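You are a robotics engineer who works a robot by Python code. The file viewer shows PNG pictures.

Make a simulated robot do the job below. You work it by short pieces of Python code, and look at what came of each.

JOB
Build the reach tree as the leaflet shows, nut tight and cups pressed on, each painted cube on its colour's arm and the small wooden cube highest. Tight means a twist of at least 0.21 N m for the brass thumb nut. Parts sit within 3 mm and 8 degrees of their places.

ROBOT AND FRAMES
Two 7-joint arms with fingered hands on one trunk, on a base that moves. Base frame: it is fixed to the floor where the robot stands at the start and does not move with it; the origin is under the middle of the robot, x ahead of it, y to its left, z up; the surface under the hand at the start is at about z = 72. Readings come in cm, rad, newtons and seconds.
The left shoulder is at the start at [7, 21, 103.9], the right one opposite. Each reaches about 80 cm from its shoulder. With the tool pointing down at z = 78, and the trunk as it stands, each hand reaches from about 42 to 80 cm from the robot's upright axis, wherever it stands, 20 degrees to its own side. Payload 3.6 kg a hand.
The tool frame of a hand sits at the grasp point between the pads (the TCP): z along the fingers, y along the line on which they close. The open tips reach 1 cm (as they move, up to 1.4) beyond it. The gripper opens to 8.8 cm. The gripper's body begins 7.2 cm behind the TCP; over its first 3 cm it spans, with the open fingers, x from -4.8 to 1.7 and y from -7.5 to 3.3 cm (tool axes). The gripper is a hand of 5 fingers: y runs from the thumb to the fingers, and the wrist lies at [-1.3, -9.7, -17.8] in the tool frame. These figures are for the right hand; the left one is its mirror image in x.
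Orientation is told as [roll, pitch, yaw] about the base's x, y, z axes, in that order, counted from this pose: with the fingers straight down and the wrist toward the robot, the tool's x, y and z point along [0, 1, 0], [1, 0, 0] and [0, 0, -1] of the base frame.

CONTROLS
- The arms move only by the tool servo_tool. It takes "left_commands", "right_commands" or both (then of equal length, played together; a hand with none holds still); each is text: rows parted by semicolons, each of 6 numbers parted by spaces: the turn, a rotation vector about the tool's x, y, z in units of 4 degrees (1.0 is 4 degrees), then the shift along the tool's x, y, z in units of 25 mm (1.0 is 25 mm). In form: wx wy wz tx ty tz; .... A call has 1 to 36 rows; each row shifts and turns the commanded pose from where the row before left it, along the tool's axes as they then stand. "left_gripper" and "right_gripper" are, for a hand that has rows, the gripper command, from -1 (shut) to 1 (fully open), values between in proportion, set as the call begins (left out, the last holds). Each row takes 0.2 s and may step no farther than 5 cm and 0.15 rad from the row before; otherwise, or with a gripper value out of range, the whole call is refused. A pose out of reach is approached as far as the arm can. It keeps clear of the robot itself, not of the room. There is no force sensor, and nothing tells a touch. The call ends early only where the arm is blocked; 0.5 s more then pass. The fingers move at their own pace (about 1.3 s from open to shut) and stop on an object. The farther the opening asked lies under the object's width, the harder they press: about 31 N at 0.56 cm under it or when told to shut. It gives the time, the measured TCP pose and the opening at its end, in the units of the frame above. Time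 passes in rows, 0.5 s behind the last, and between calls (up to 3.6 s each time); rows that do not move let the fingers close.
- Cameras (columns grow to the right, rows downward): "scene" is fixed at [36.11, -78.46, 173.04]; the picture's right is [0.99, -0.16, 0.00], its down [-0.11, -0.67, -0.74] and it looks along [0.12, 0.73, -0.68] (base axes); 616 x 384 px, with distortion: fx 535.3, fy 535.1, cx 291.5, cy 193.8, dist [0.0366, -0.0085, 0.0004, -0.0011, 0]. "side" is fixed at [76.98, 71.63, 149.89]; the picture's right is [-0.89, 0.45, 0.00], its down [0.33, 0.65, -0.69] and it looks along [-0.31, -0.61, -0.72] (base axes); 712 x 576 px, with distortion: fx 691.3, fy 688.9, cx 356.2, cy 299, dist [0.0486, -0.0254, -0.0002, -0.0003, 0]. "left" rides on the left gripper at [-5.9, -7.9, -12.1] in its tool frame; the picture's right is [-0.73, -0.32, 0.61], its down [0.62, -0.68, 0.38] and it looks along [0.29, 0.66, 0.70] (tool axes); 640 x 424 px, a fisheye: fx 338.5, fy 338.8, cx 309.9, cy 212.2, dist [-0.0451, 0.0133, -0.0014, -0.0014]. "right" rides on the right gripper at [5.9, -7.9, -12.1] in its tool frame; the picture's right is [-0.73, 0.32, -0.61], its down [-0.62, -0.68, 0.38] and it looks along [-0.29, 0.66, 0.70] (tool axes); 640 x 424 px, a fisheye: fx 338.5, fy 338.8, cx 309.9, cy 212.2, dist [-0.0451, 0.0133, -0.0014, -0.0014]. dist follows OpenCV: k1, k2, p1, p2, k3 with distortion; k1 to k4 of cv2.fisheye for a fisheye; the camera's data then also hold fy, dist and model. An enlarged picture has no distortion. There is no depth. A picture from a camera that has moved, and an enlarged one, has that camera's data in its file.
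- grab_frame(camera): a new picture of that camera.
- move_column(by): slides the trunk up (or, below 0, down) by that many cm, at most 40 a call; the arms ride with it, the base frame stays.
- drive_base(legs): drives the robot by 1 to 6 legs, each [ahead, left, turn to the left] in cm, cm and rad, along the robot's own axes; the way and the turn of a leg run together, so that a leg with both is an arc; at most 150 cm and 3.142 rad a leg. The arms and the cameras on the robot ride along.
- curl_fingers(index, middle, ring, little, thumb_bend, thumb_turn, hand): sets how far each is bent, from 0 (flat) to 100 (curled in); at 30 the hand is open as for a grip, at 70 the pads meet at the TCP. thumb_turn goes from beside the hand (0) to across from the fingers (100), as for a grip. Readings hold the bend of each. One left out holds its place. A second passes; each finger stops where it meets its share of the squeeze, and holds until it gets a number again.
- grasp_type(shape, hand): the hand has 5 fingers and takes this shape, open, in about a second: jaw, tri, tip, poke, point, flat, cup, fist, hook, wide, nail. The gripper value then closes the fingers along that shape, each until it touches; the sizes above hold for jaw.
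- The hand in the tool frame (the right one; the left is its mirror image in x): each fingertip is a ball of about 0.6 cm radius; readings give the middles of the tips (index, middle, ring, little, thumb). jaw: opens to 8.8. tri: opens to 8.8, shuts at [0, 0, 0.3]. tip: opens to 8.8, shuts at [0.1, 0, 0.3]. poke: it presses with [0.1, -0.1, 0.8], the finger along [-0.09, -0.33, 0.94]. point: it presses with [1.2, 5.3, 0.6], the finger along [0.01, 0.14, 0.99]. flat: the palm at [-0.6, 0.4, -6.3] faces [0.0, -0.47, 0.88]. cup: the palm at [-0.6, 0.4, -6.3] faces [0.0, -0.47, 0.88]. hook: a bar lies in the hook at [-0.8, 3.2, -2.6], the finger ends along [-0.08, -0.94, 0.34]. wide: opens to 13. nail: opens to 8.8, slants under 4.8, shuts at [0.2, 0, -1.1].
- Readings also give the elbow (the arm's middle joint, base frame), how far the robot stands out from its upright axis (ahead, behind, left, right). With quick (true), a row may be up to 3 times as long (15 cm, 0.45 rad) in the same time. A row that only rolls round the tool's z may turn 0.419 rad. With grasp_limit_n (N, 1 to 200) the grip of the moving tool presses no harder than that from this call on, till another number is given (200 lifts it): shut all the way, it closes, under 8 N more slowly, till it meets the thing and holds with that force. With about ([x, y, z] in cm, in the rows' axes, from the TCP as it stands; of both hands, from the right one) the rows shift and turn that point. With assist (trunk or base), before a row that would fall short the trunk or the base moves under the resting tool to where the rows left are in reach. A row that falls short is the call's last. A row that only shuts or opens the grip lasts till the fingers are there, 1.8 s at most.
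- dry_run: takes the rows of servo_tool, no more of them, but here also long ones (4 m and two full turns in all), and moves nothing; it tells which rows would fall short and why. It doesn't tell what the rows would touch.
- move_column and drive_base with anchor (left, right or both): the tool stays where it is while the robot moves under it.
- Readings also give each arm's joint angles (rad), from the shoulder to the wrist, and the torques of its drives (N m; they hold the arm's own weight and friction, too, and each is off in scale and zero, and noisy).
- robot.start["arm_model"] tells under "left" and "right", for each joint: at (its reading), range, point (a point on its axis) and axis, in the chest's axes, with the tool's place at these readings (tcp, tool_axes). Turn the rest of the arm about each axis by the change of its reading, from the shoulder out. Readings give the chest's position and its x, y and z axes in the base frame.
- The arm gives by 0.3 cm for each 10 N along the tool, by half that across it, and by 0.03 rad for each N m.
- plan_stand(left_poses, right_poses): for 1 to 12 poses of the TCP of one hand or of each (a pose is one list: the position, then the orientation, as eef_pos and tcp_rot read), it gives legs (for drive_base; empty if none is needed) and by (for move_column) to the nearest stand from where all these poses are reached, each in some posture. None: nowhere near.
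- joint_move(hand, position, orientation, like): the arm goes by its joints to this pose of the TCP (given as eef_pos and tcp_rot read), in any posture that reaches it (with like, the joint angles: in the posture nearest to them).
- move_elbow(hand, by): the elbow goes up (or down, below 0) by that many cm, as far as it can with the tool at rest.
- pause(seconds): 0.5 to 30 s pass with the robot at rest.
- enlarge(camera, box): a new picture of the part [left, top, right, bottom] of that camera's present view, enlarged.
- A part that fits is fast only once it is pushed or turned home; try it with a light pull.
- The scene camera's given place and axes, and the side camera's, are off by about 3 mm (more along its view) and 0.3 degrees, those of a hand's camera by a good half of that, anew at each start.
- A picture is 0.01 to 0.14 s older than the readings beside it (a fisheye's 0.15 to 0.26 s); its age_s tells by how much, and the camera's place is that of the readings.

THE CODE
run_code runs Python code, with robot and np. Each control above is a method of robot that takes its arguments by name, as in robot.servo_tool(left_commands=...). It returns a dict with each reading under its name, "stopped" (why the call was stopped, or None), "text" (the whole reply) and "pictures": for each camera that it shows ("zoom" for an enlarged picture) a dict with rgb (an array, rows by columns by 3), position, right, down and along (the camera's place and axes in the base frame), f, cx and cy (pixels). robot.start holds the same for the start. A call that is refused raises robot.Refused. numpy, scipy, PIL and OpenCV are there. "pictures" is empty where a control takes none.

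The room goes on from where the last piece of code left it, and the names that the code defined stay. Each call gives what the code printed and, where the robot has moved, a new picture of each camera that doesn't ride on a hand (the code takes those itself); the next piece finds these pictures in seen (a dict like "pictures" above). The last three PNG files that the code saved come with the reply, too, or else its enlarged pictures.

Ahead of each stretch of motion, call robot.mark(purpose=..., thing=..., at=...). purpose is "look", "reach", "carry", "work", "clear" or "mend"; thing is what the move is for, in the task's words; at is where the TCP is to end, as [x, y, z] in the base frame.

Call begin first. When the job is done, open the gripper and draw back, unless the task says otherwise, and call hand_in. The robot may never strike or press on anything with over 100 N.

Request:
begin()

```text
The code runs in /workdir/runs/start0.
clock: 0.0
left_eef_pos: [40.08, 31.55, 106.72]
left_tcp_rot: [-0.001, 0.0, 0.0]
left_opening: 8.74
left_shape: jaw
left_bend: [30.0, 30.0, 30.0, 30.0, 30.0, 97.0]
left_fingertips: [[-0.53, 4.88, 0.21], [0.92, 4.9, 0.33], [2.35, 5.03, 0.01], [3.67, 4.76, -1.57], [0.01, -4.98, 0.11]]
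left_joint angles: [0.278, 2.068, 0.223, 2.169, 1.869, -1.168, 0.686]
left_joint torques: [4.57, 8.01, 3.91, -3.27, -0.14, 0.46, 0.0]
left_elbow: [5.4, 47.84, 119.14]
right_eef_pos: [51.34, -7.65, 99.61]
right_tcp_rot: [-0.001, 0.002, -0.001]
right_opening: 8.74
right_shape: jaw
right_bend: [30.0, 30.0, 30.0, 30.0, 30.0, 97.0]
right_fingertips: [[0.49, 4.91, 0.25], [-0.84, 5.03, 0.31], [-2.35, 5.01, -0.06], [-3.64, 4.77, -1.6], [0.05, -4.98, 0.11]]
right_joint angles: [2.211, 0.581, -1.89, 1.932, 1.449, -1.272, 1.37]
right_joint torques: [10.61, -0.96, 5.45, -2.49, -0.44, 0.15, 0.0]
right_elbow: [29.05, -35.42, 119.56]
trunk travel left (down, up): [-57.5, 36.5]
robot x, y, heading: [-0.19, 0.21, 0.001]
stands out: [57.7, 26.7, 55.6, 42.3]
chest position: [0.3, 0.01, 103.98]
chest axes: [[1.0, 0.0, -0.002], [0.0, 1.0, -0.0008], [0.002, 0.0008, 1.0]]
at 0 s; pictures: scene, side
```

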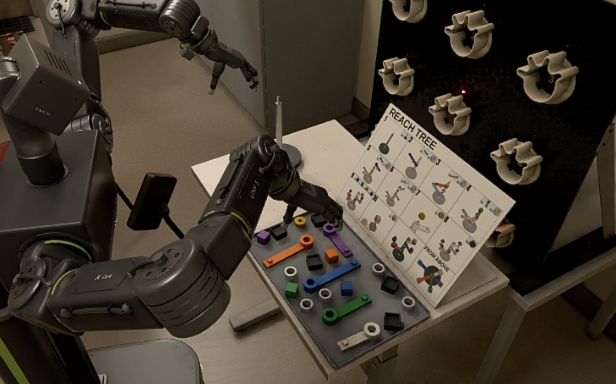

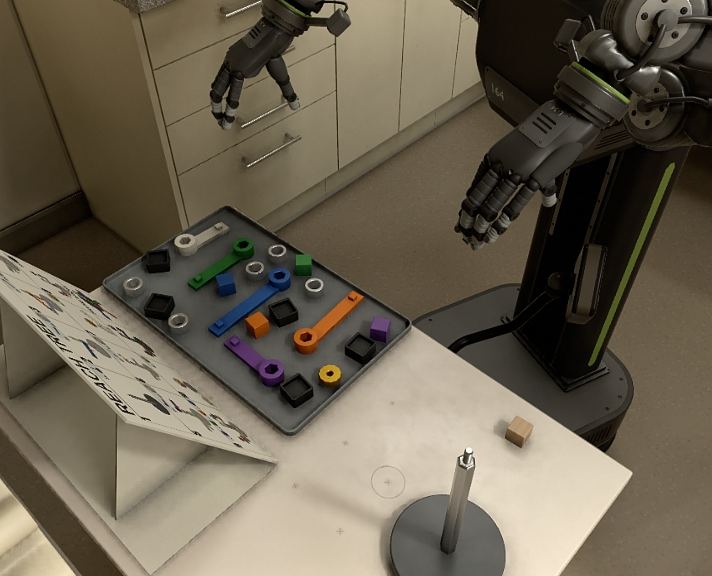

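```python
import cv2, json
from PIL import Image
print(robot.start.keys())
print(robot.start['arm_model'])
def save(p, name):
    Image.fromarray(p['rgb'] if isinstance(p,dict) else p).save(name)
r=robot.enlarge(camera='scene', box=[330,95,520,310])
print(r['text'])
p=r['pictures']['zoom']; print(p['rgb'].shape, {k:v for k,v in p.items() if k!='rgb'})
save(p,'leaf.png')
for c in ['left','right']:
    r=robot.grab_frame(camera=c)
    p=r['pictures'][c]; save(p,c+'.png'); print({k:v for k,v in p.items() if k!='rgb'})
```

```text
dict_keys(['stopped', 'text', 'clock', 'left_eef_pos', 'left_tcp_rot', 'left_opening', 'left_shape', 'left_bend', 'left_fingertips', 'left_joint angles', 'left_joint torques', 'left_elbow', 'right_eef_pos', 'right_tcp_rot', 'right_opening', 'right_shape', 'right_bend', 'right_fingertips', 'right_joint angles', 'right_joint torques', 'right_elbow', 'trunk travel left (down, up)', 'robot x, y, heading', 'stands out', 'chest position', 'chest axes', 'pictures', 'arm_model'])
{'left': {'at': [0.27681, 2.06839, 0.22305, 2.16927, 1.8696, -1.16745, 0.68591], 'range': [[-1.15192, 2.96706], [-0.40143, 2.56563], [-2.56563, 2.56563], [0.03491, 2.51327], [-2.86234, 2.86234], [-1.41372, 1.41372], [-3.00197, 3.00197]], 'point': [[6.79, 14.15, 0.04], [6.79, 20.94, 0.05], [5.58, 29.03, 4.27], [5.33, 47.58, 15.47], [13.96, 44.09, 18.41], [29.89, 32.56, 20.73], [33.22, 32.57, 16.35]], 'axis': [[0.0, -1.0, -0.0008], [0.9614, -0.0002, 0.2752], [0.1313, -0.8784, -0.4596], [0.4485, 0.4661, -0.7627], [-0.8044, 0.5824, -0.1171], [-0.5043, -0.7737, -0.3834], [-0.6044, -0.0008, 0.7967]], 'slides': [False, False, False, False, False, False, False], 'tcp': [39.64, 31.32, 2.98], 'tool_axes': [[-0.0004, 1.0, 0.0007], [1.0, 0.0004, 0.0033], [0.0033, 0.0007, -1.0]]}, 'right': {'at':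 [2.21186, 0.58085, -1.88984, 1.93138, 1.4488, -1.27182, 1.36973], 'range': [[-1.15192, 2.96706], [-0.40143, 2.56563], [-2.56563, 2.56563], [0.03491, 2.51327], [-2.86234, 2.86234], [-1.41372, 1.41372], [-3.00197, 3.00197]], 'point': [[6.79, -14.32, 0.02], [6.79, -21.11, 0.01], [12.94, -26.17, 4.62], [29.07, -35.65, 15.56], [34.59, -27.6, 15.88], [41.13, -9.06, 13.53], [44.45, -9.06, 9.15]], 'axis': [[0.0, -1.0, -0.0008], [0.5997, 0.0006, -0.8002], [0.6689, -0.5492, 0.5009], [-0.4317, 0.2615, 0.8633], [0.3301, 0.9365, -0.1186], [0.7807, -0.2002, 0.592], [0.6043, 0.0006, -0.7967]], 'slides': [False, False, False, False, False, False, False], 'tcp': [50.87, -7.78, -4.22], 'tool_axes': [[0.0001, 1.0, 0.0008], [1.0, -0.0001, 0.0032], [0.0032, 0.0008, -1.0]]}}
1.79 times; it has an f, cx and cy of its own
(385, 616, 3) {'position': array([ 36.11, -78.46, 173.04]), 'right': array([ 0.9872, -0.1594,  0.    ]), 'down': array([-0.1077, -0.6668, -0.7374]), 'along': array([ 0.1176,  0.728 , -0.6754]), 'f': 959.9, 'cx': 69.6, 'cy': 176.9, 'age_s': 0.071}
{'position': array([ 32.2 ,  25.42, 118.83]), 'right': array([-0.3234, -0.7266, -0.6062]), 'down': array([-0.6824,  0.6229, -0.3826]), 'along': array([ 0.6555,  0.29  , -0.6972]), 'f': 338.5, 'cx': 309.9, 'cy': 212.2, 'fy': 338.8, 'dist': array([-0.0451,  0.0133, -0.0014, -0.0014]), 'model': 'fisheye', 'age_s': 0.201}
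{'position': array([ 43.43,  -1.75, 111.68]), 'right': array([ 0.3249, -0.7244,  0.608 ]), 'down': array([-0.6805, -0.6255, -0.3817]), 'along': array([ 0.6568, -0.2897, -0.6962]), 'f': 338.5, 'cx': 309.9, 'cy': 212.2, 'fy': 338.8, 'dist': array([-0.0451,  0.0133, -0.0014, -0.0014]), 'model': 'fisheye', 'age_s': 0.203}
at 0 s; pictures: leaf.png, left.png, right.png
```

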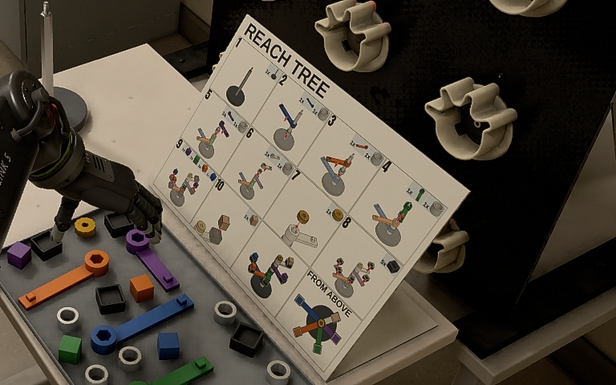

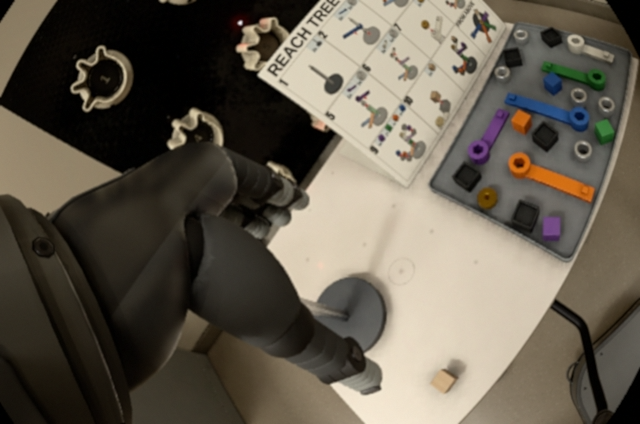

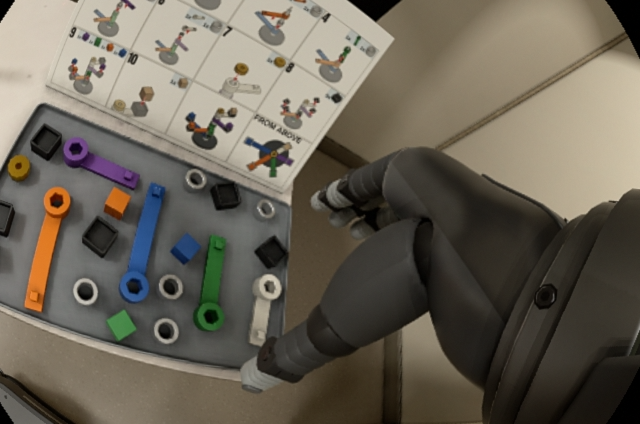

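```python
def zoom(cam, box, name=None):
    r=robot.enlarge(camera=cam, box=[int(b) for b in box])
    p=r['pictures']['zoom']
    if name: save(p,name)
    return p
def up(p,name,s=2):
    im=p['rgb'] if isinstance(p,dict) else p
    Image.fromarray(cv2.resize(im,None,fx=s,fy=s,interpolation=cv2.INTER_CUBIC)).save(name)
up(zoom('scene',[365,105,467,169]),'a.png')
up(zoom('scene',[410,150,512,214]),'b.png')
up(zoom('scene',[345,150,447,214]),'c.png')
```

```text
at 0 s; pictures: a.png, b.png, c.png
```

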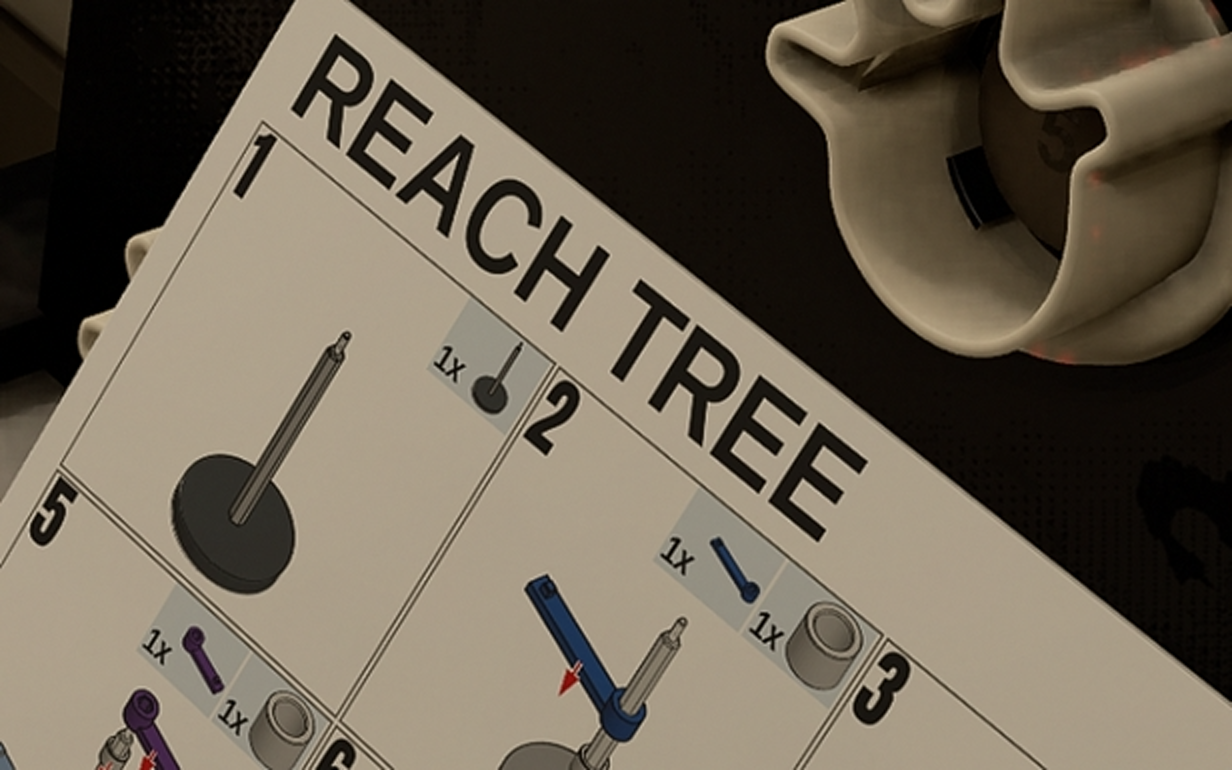

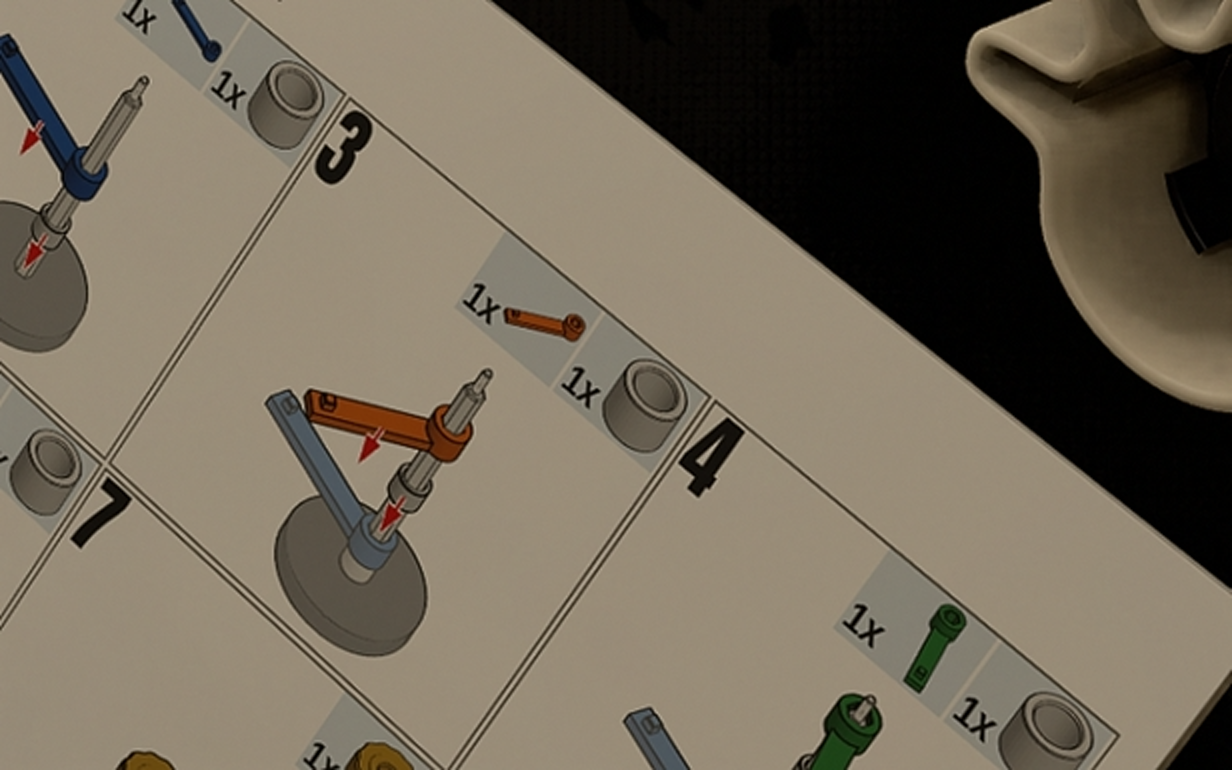

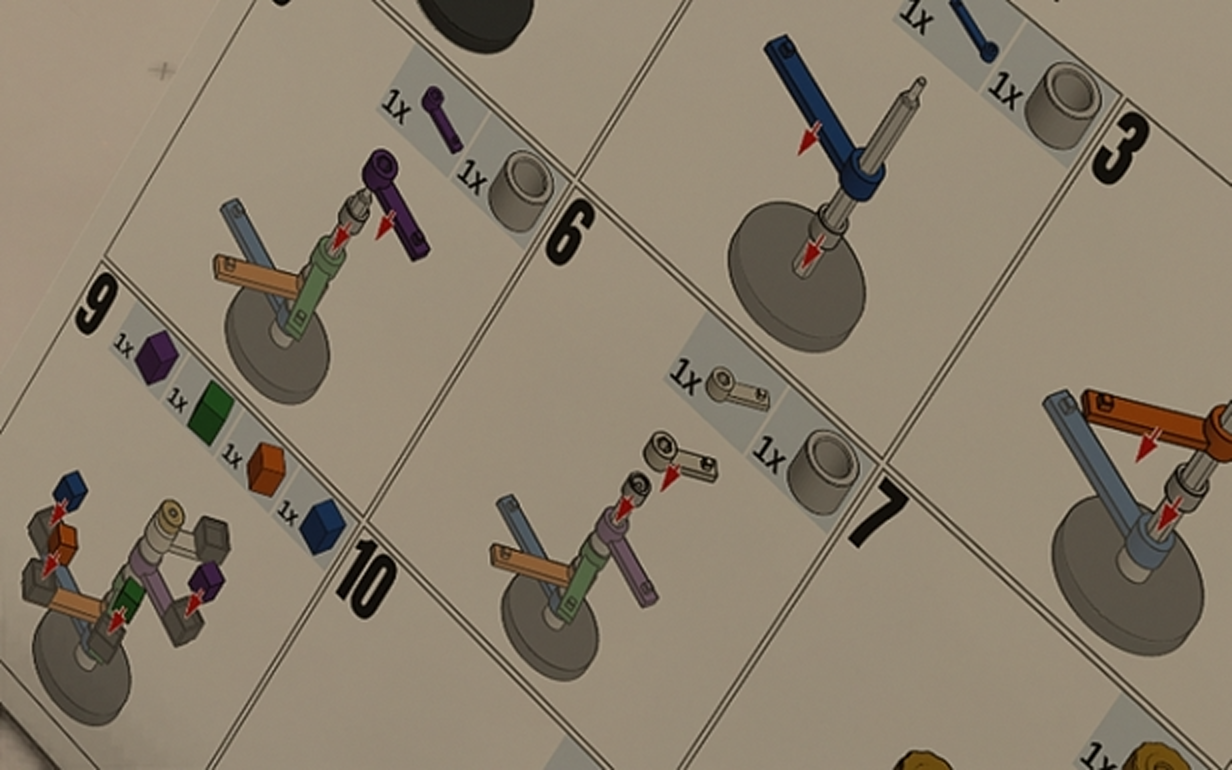

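```python
def proj(p,X):
    X=np.asarray(X,float); d=X-p['position']
    x=d@p['right']; y=d@p['down']; z=d@p['along']
    if p.get('model')=='fisheye':
        r=np.hypot(x,y); th=np.arctan2(r,z); k=p['dist']
        td=th*(1+k[0]*th**2+k[1]*th**4+k[2]*th**6+k[3]*th**8)
        s=td/np.maximum(r,1e-9)
        return np.stack([p['f']*x*s+p['cx'],p['fy']*y*s+p['cy']],-1)
    x=x/z;y=y/z
    if 'dist' in p:
        k1,k2,p1,p2,k3=p['dist']; r2=x*x+y*y; g=1+k1*r2+k2*r2**2+k3*r2**3
        x,y=x*g+2*p1*x*y+p2*(r2+2*x*x), y*g+p1*(r2+2*y*y)+2*p2*x*y
    return np.stack([p['f']*x+p['cx'],p.get('fy',p['f'])*y+p['cy']],-1)
def ray(p,uv):
    uv=np.asarray(uv,float).reshape(-1,1,2)
    K=np.array([[p['f'],0,p['cx']],[0,p.get('fy',p['f']),p['cy']],[0,0,1]])
    if p.get('model')=='fisheye':
        n=cv2.fisheye.undistortPoints(uv,K,np.array(p['dist'],float))
    elif 'dist' in p: n=cv2.undistortPoints(uv,K,np.array(p['dist'],float))
    else: n=cv2.undistortPoints(uv,K,None)
    n=n.reshape(-1,2)
    d=n[:,:1]*p['right']+n[:,1:]*p['down']+p['along']
    d/=np.linalg.norm(d,axis=1,keepdims=True)
    return d if len(d)>1 else d[0]
def onz(p,uv,z):
    d=ray(p,uv); t=(z-p['position'][2])/d[...,2]
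    return p['position']+d*np.asarray(t)[...,None]
def tri(*obs):
    A=np.zeros((3,3));b=np.zeros(3)
    for p,uv in obs:
        d=ray(p,uv);M=np.eye(3)-np.outer(d,d);A+=M;b+=M@p['position']
    X=np.linalg.solve(A,b)
    return X,[float(np.linalg.norm(np.cross(X-p['position'],ray(p,uv)))) for p,uv in obs]
S0=robot.start['pictures']['scene']; D0=robot.start['pictures']['side']
print({k:v for k,v in S0.items() if k!='rgb'})
tiles=[zoom('scene',[x,y,x+102,y+64]) for x in (330,420) for y in range(98,300,52)]
# leaflet corners in scene pixels
cs=np.array([[390,103],[515,203],[435,307],[335,199]],float)
dirs=ray(S0,cs); n=np.stack([dirs@S0['right'],dirs@S0['down']],1)/(dirs@S0['along'])[:,None]
W,H=1800,1500
Hm=cv2.getPerspectiveTransform(np.float32([[20,20],[W-20,20],[W-20,H-20],[20,H-20]]),np.float32(n))
uu,vv=np.meshgrid(np.arange(W),np.arange(H)); q=np.stack([uu,vv,np.ones_like(uu)],-1)@Hm.T; q=q[...,:2]/q[...,2:]
out=np.zeros((H,W,3),np.uint8)
for t in tiles:
    mx=(q[...,0]*t['f']+t['cx']).astype(np.float32); my=(q[...,1]*t['f']+t['cy']).astype(np.float32)
    h,w=t['rgb'].shape[:2]; m=(mx>2)&(mx<w-3)&(my>2)&(my<h-3)
    im=cv2.remap(t['rgb'],mx,my,cv2.INTER_CUBIC)
    im=np.clip(im*(205/np.percentile(im[m],90) if m.sum()>1000 else 1),0,255).astype(np.uint8)
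    out[m]=im[m]
leaf=out
save(out,'leaf.png'); save(out[:820],'a.png'); save(out[700:],'b.png')
```

```text
{'position': array([ 36.11, -78.46, 173.04]), 'right': array([ 0.9872, -0.1594,  0.    ]), 'down': array([-0.1077, -0.6668, -0.7374]), 'along': array([ 0.1176,  0.728 , -0.6754]), 'f': 535.3, 'cx': 291.5, 'cy': 193.8, 'fy': 535.1, 'dist': array([ 0.0366, -0.0085,  0.0004, -0.0011,  0.    ]), 'model': 'radial', 'age_s': 0.071}
at 0 s; pictures: leaf.png, a.png, b.png
```

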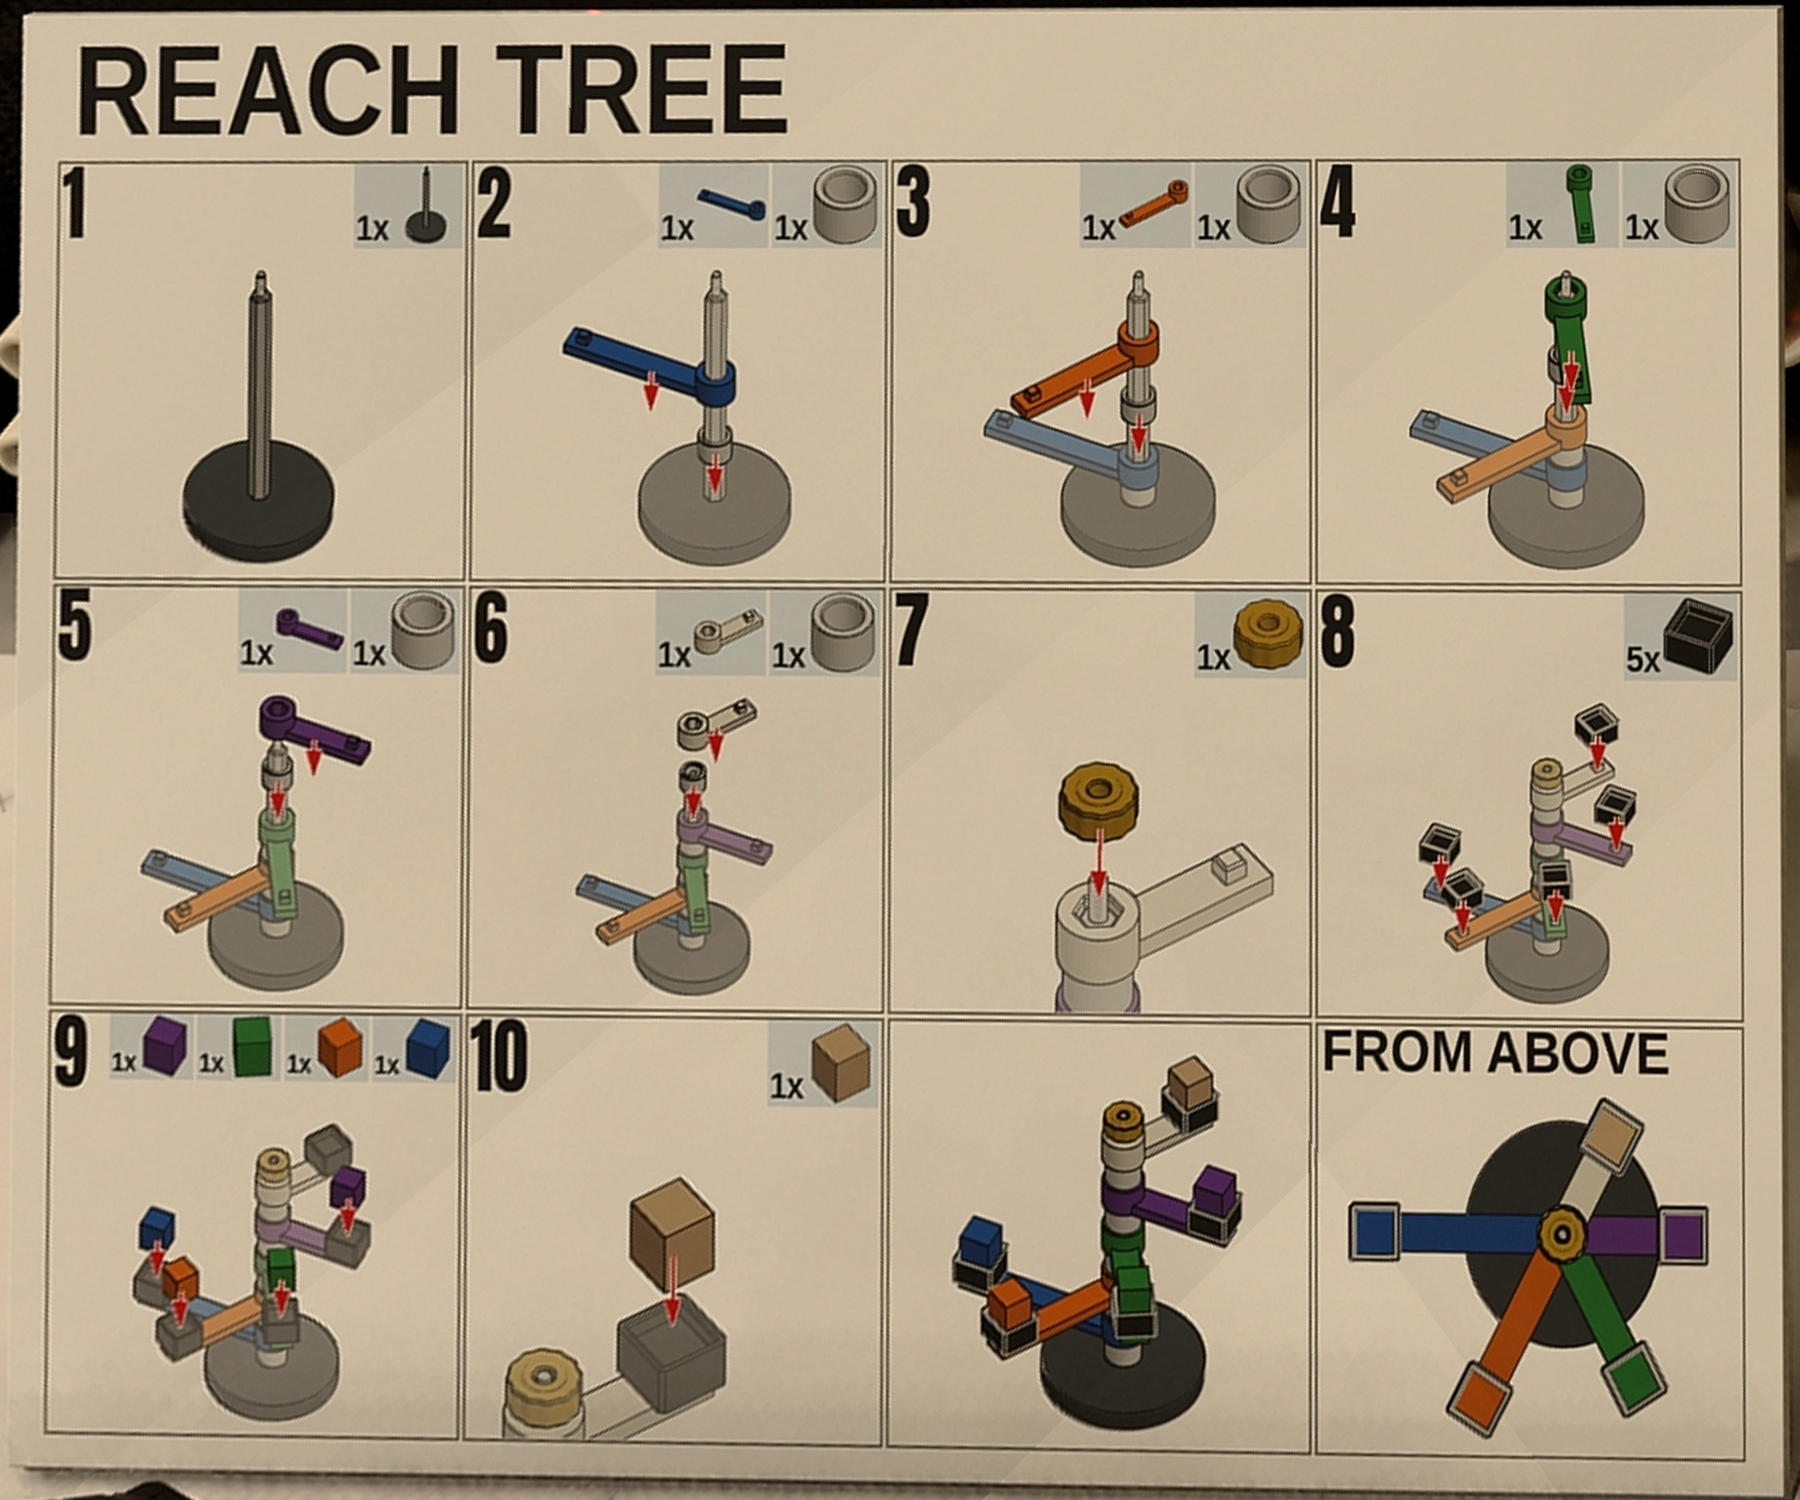

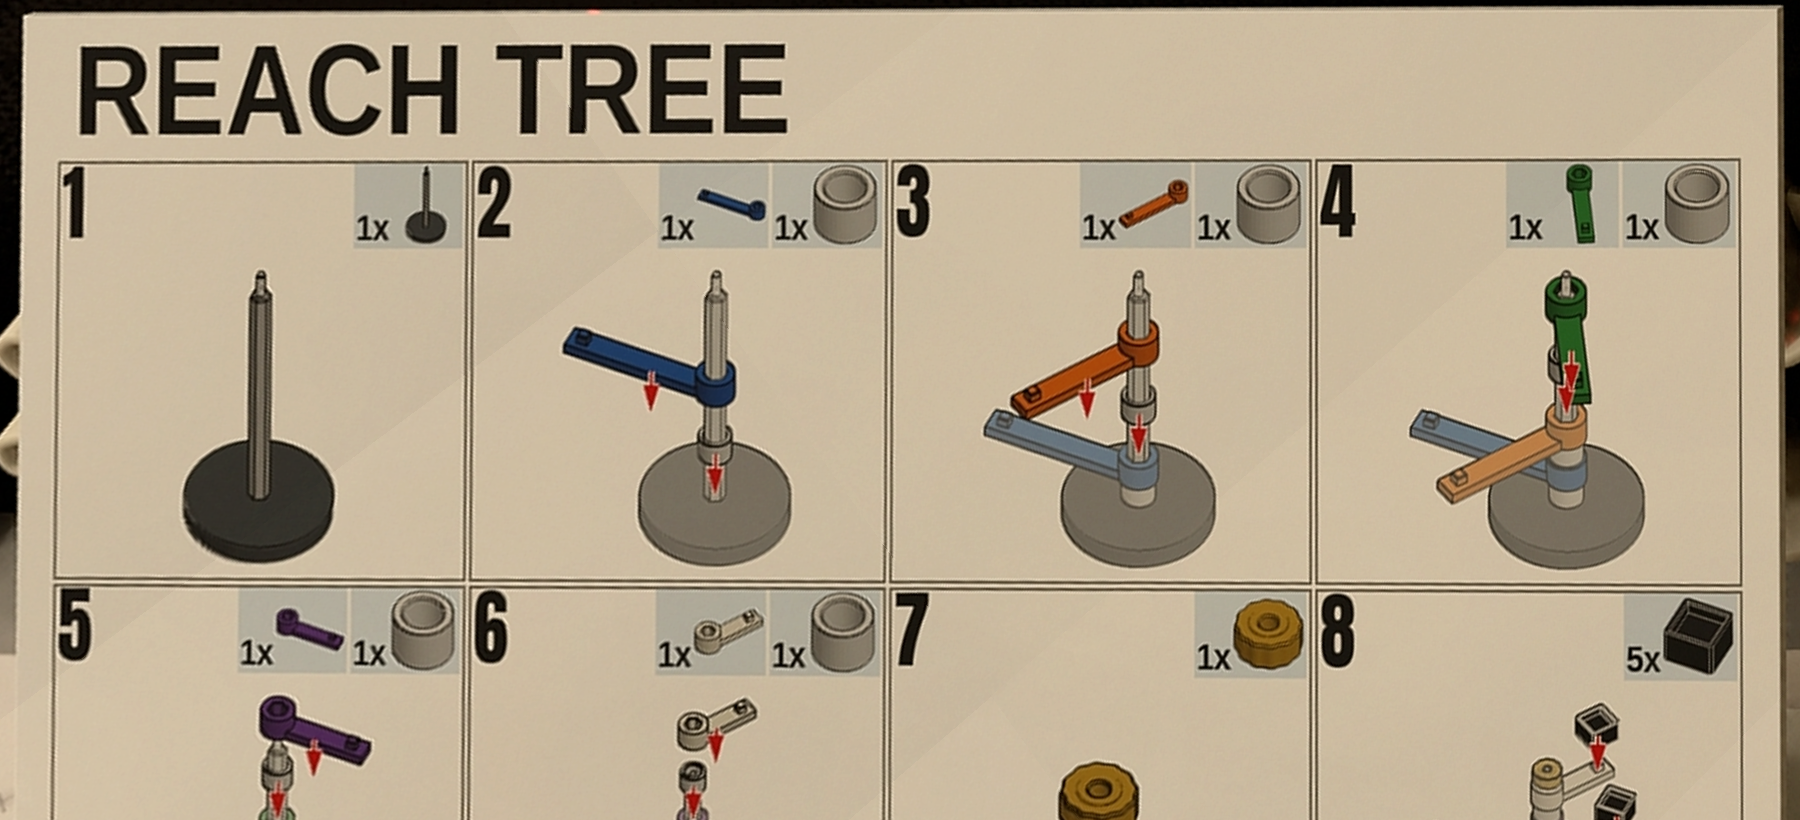

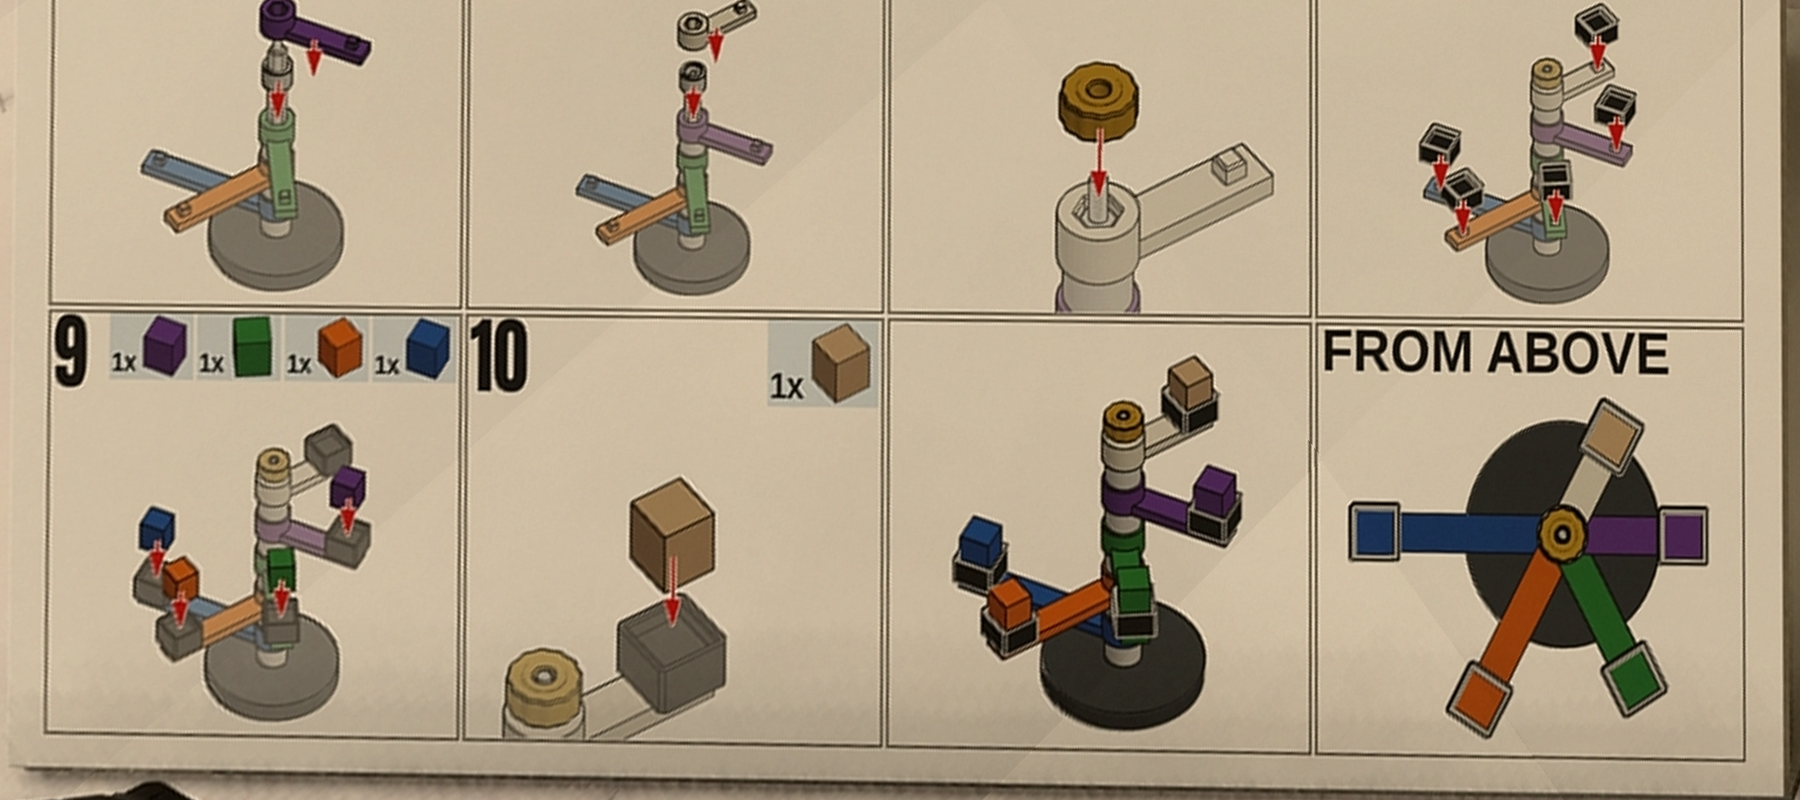

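```python
zs1=zoom('side',[380,420,540,576]); up(zs1,'a.png',1.5)
zs2=zoom('side',[240,280,420,430]); up(zs2,'b.png',1.5)
zs3=zoom('side',[100,200,330,370]); up(zs3,'c.png',1.8)
print(zs1['rgb'].shape)
```

```text
(577, 712, 3)
at 0 s; pictures: a.png, b.png, c.png
```

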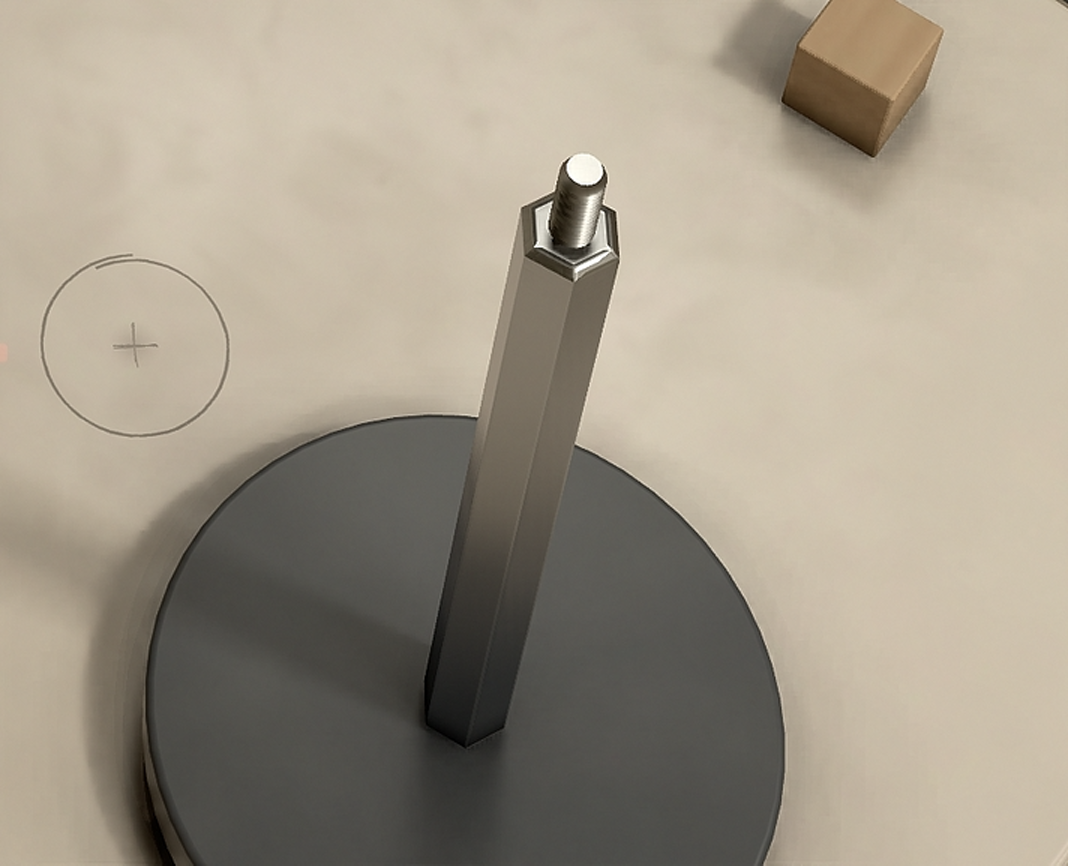

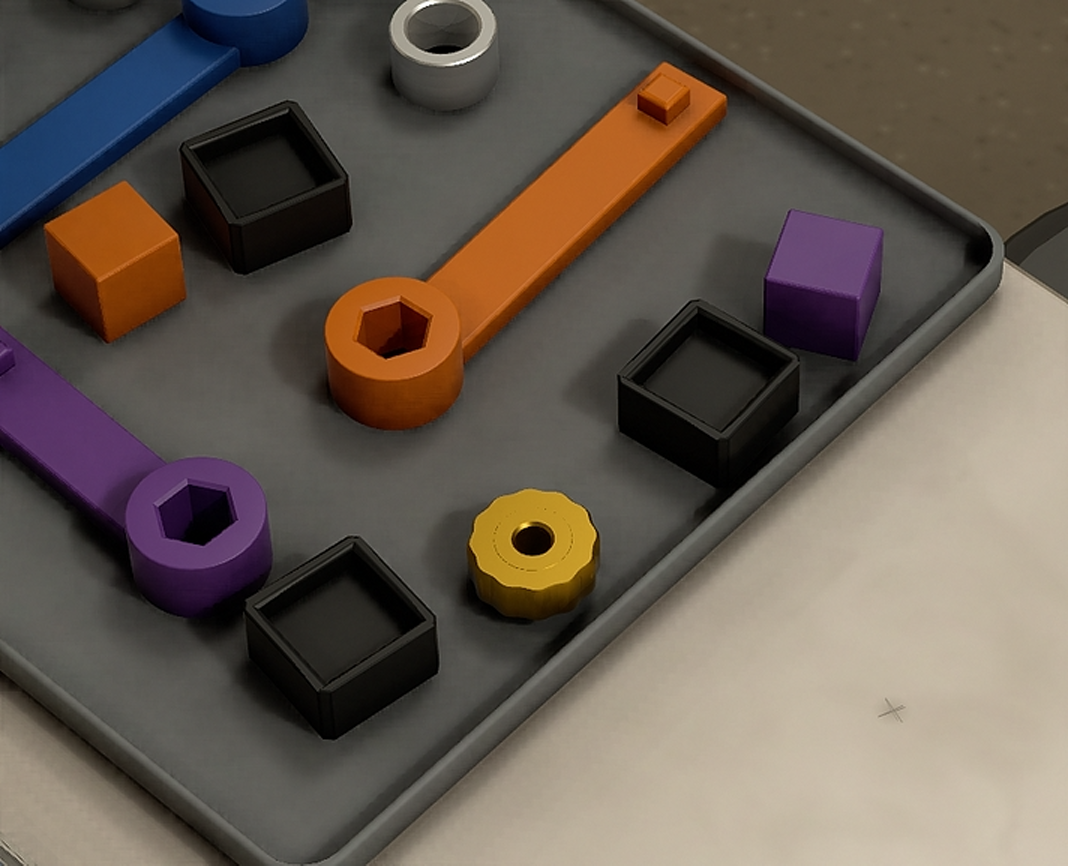

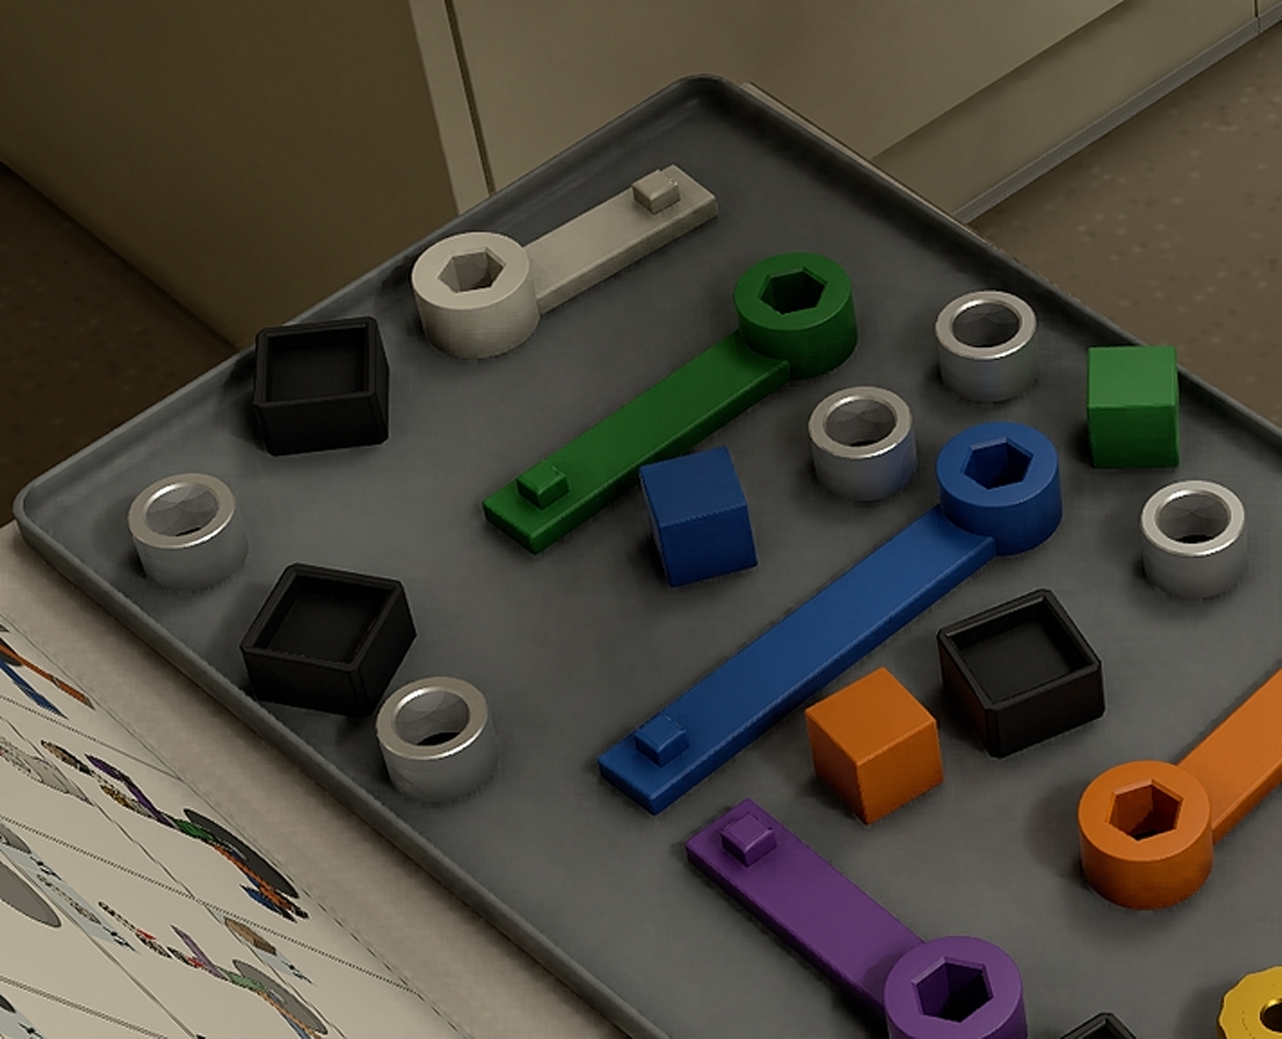

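```python
zc1=zoom('scene',[230,85,370,185]); up(zc1,'a.png',2)
zc2=zoom('scene',[245,205,385,295]); up(zc2,'b.png',2)
zc3=zoom('scene',[280,260,440,365]); up(zc3,'c.png',2)
```

```text
at 0 s; pictures: a.png, b.png, c.png
```

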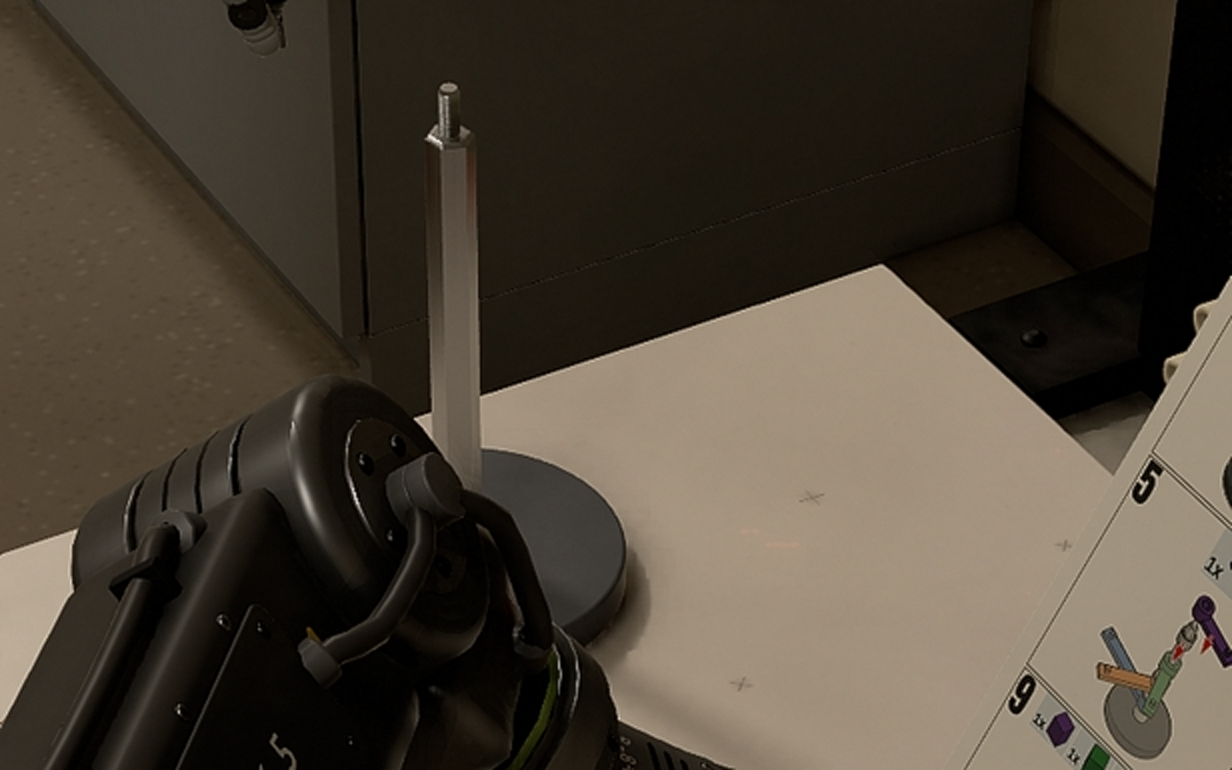

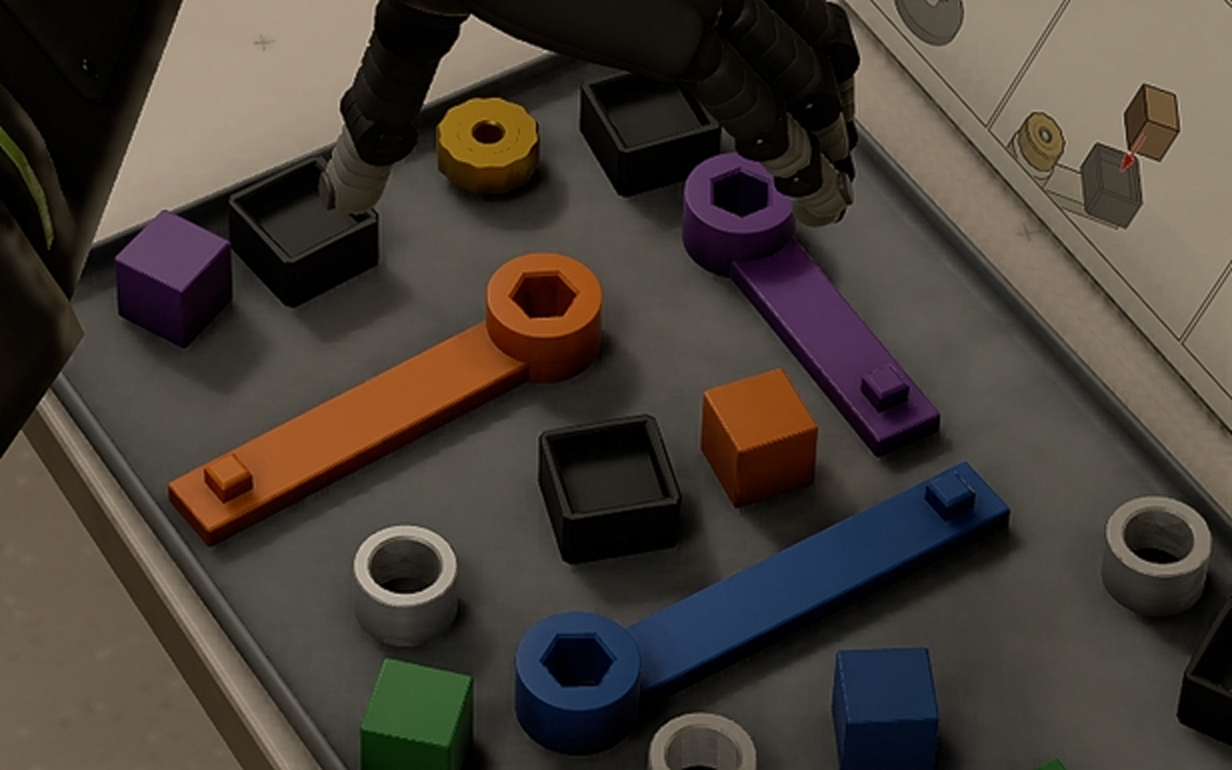

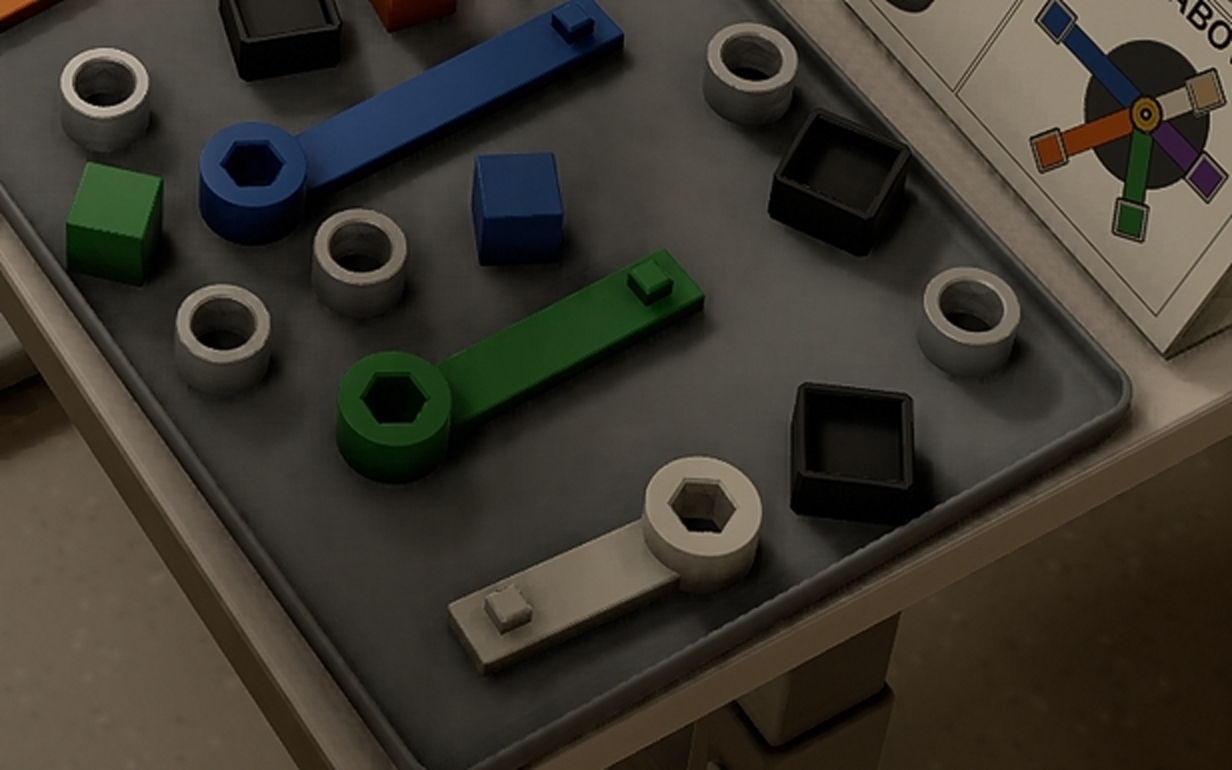

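```python
zl1=zoom('left',[270,230,480,410]); up(zl1,'a.png',2)
zl2=zoom('left',[420,90,620,260]); up(zl2,'b.png',2)
zr1=zoom('right',[0,110,300,370]); up(zr1,'c.png',2)
for z in (zl1,zl2,zr1): print({k:v for k,v in z.items() if k!='rgb'}, z['rgb'].shape)
```

```text
{'position': array([ 32.2 ,  25.42, 118.83]), 'right': array([-0.3234, -0.7266, -0.6062]), 'down': array([-0.6824,  0.6229, -0.3826]), 'along': array([ 0.6555,  0.29  , -0.6972]), 'f': 806.6, 'cx': 110.1, 'cy': -9.2, 'age_s': 0.201} (640, 640, 3)
{'position': array([ 32.2 ,  25.42, 118.83]), 'right': array([-0.3234, -0.7266, -0.6062]), 'down': array([-0.6824,  0.6229, -0.3826]), 'along': array([ 0.6555,  0.29  , -0.6972]), 'f': 543.2, 'cx': -185.1, 'cy': 423.4, 'age_s': 0.201} (640, 640, 3)
{'position': array([ 43.43,  -1.75, 111.68]), 'right': array([ 0.3249, -0.7244,  0.608 ]), 'down': array([-0.6805, -0.6255, -0.3817]), 'along': array([ 0.6568, -0.2897, -0.6962]), 'f': 401.8, 'cx': 651.7, 'cy': 251.6, 'age_s': 0.203} (640, 640, 3)
at 0 s; pictures: a.png, b.png, c.png
```

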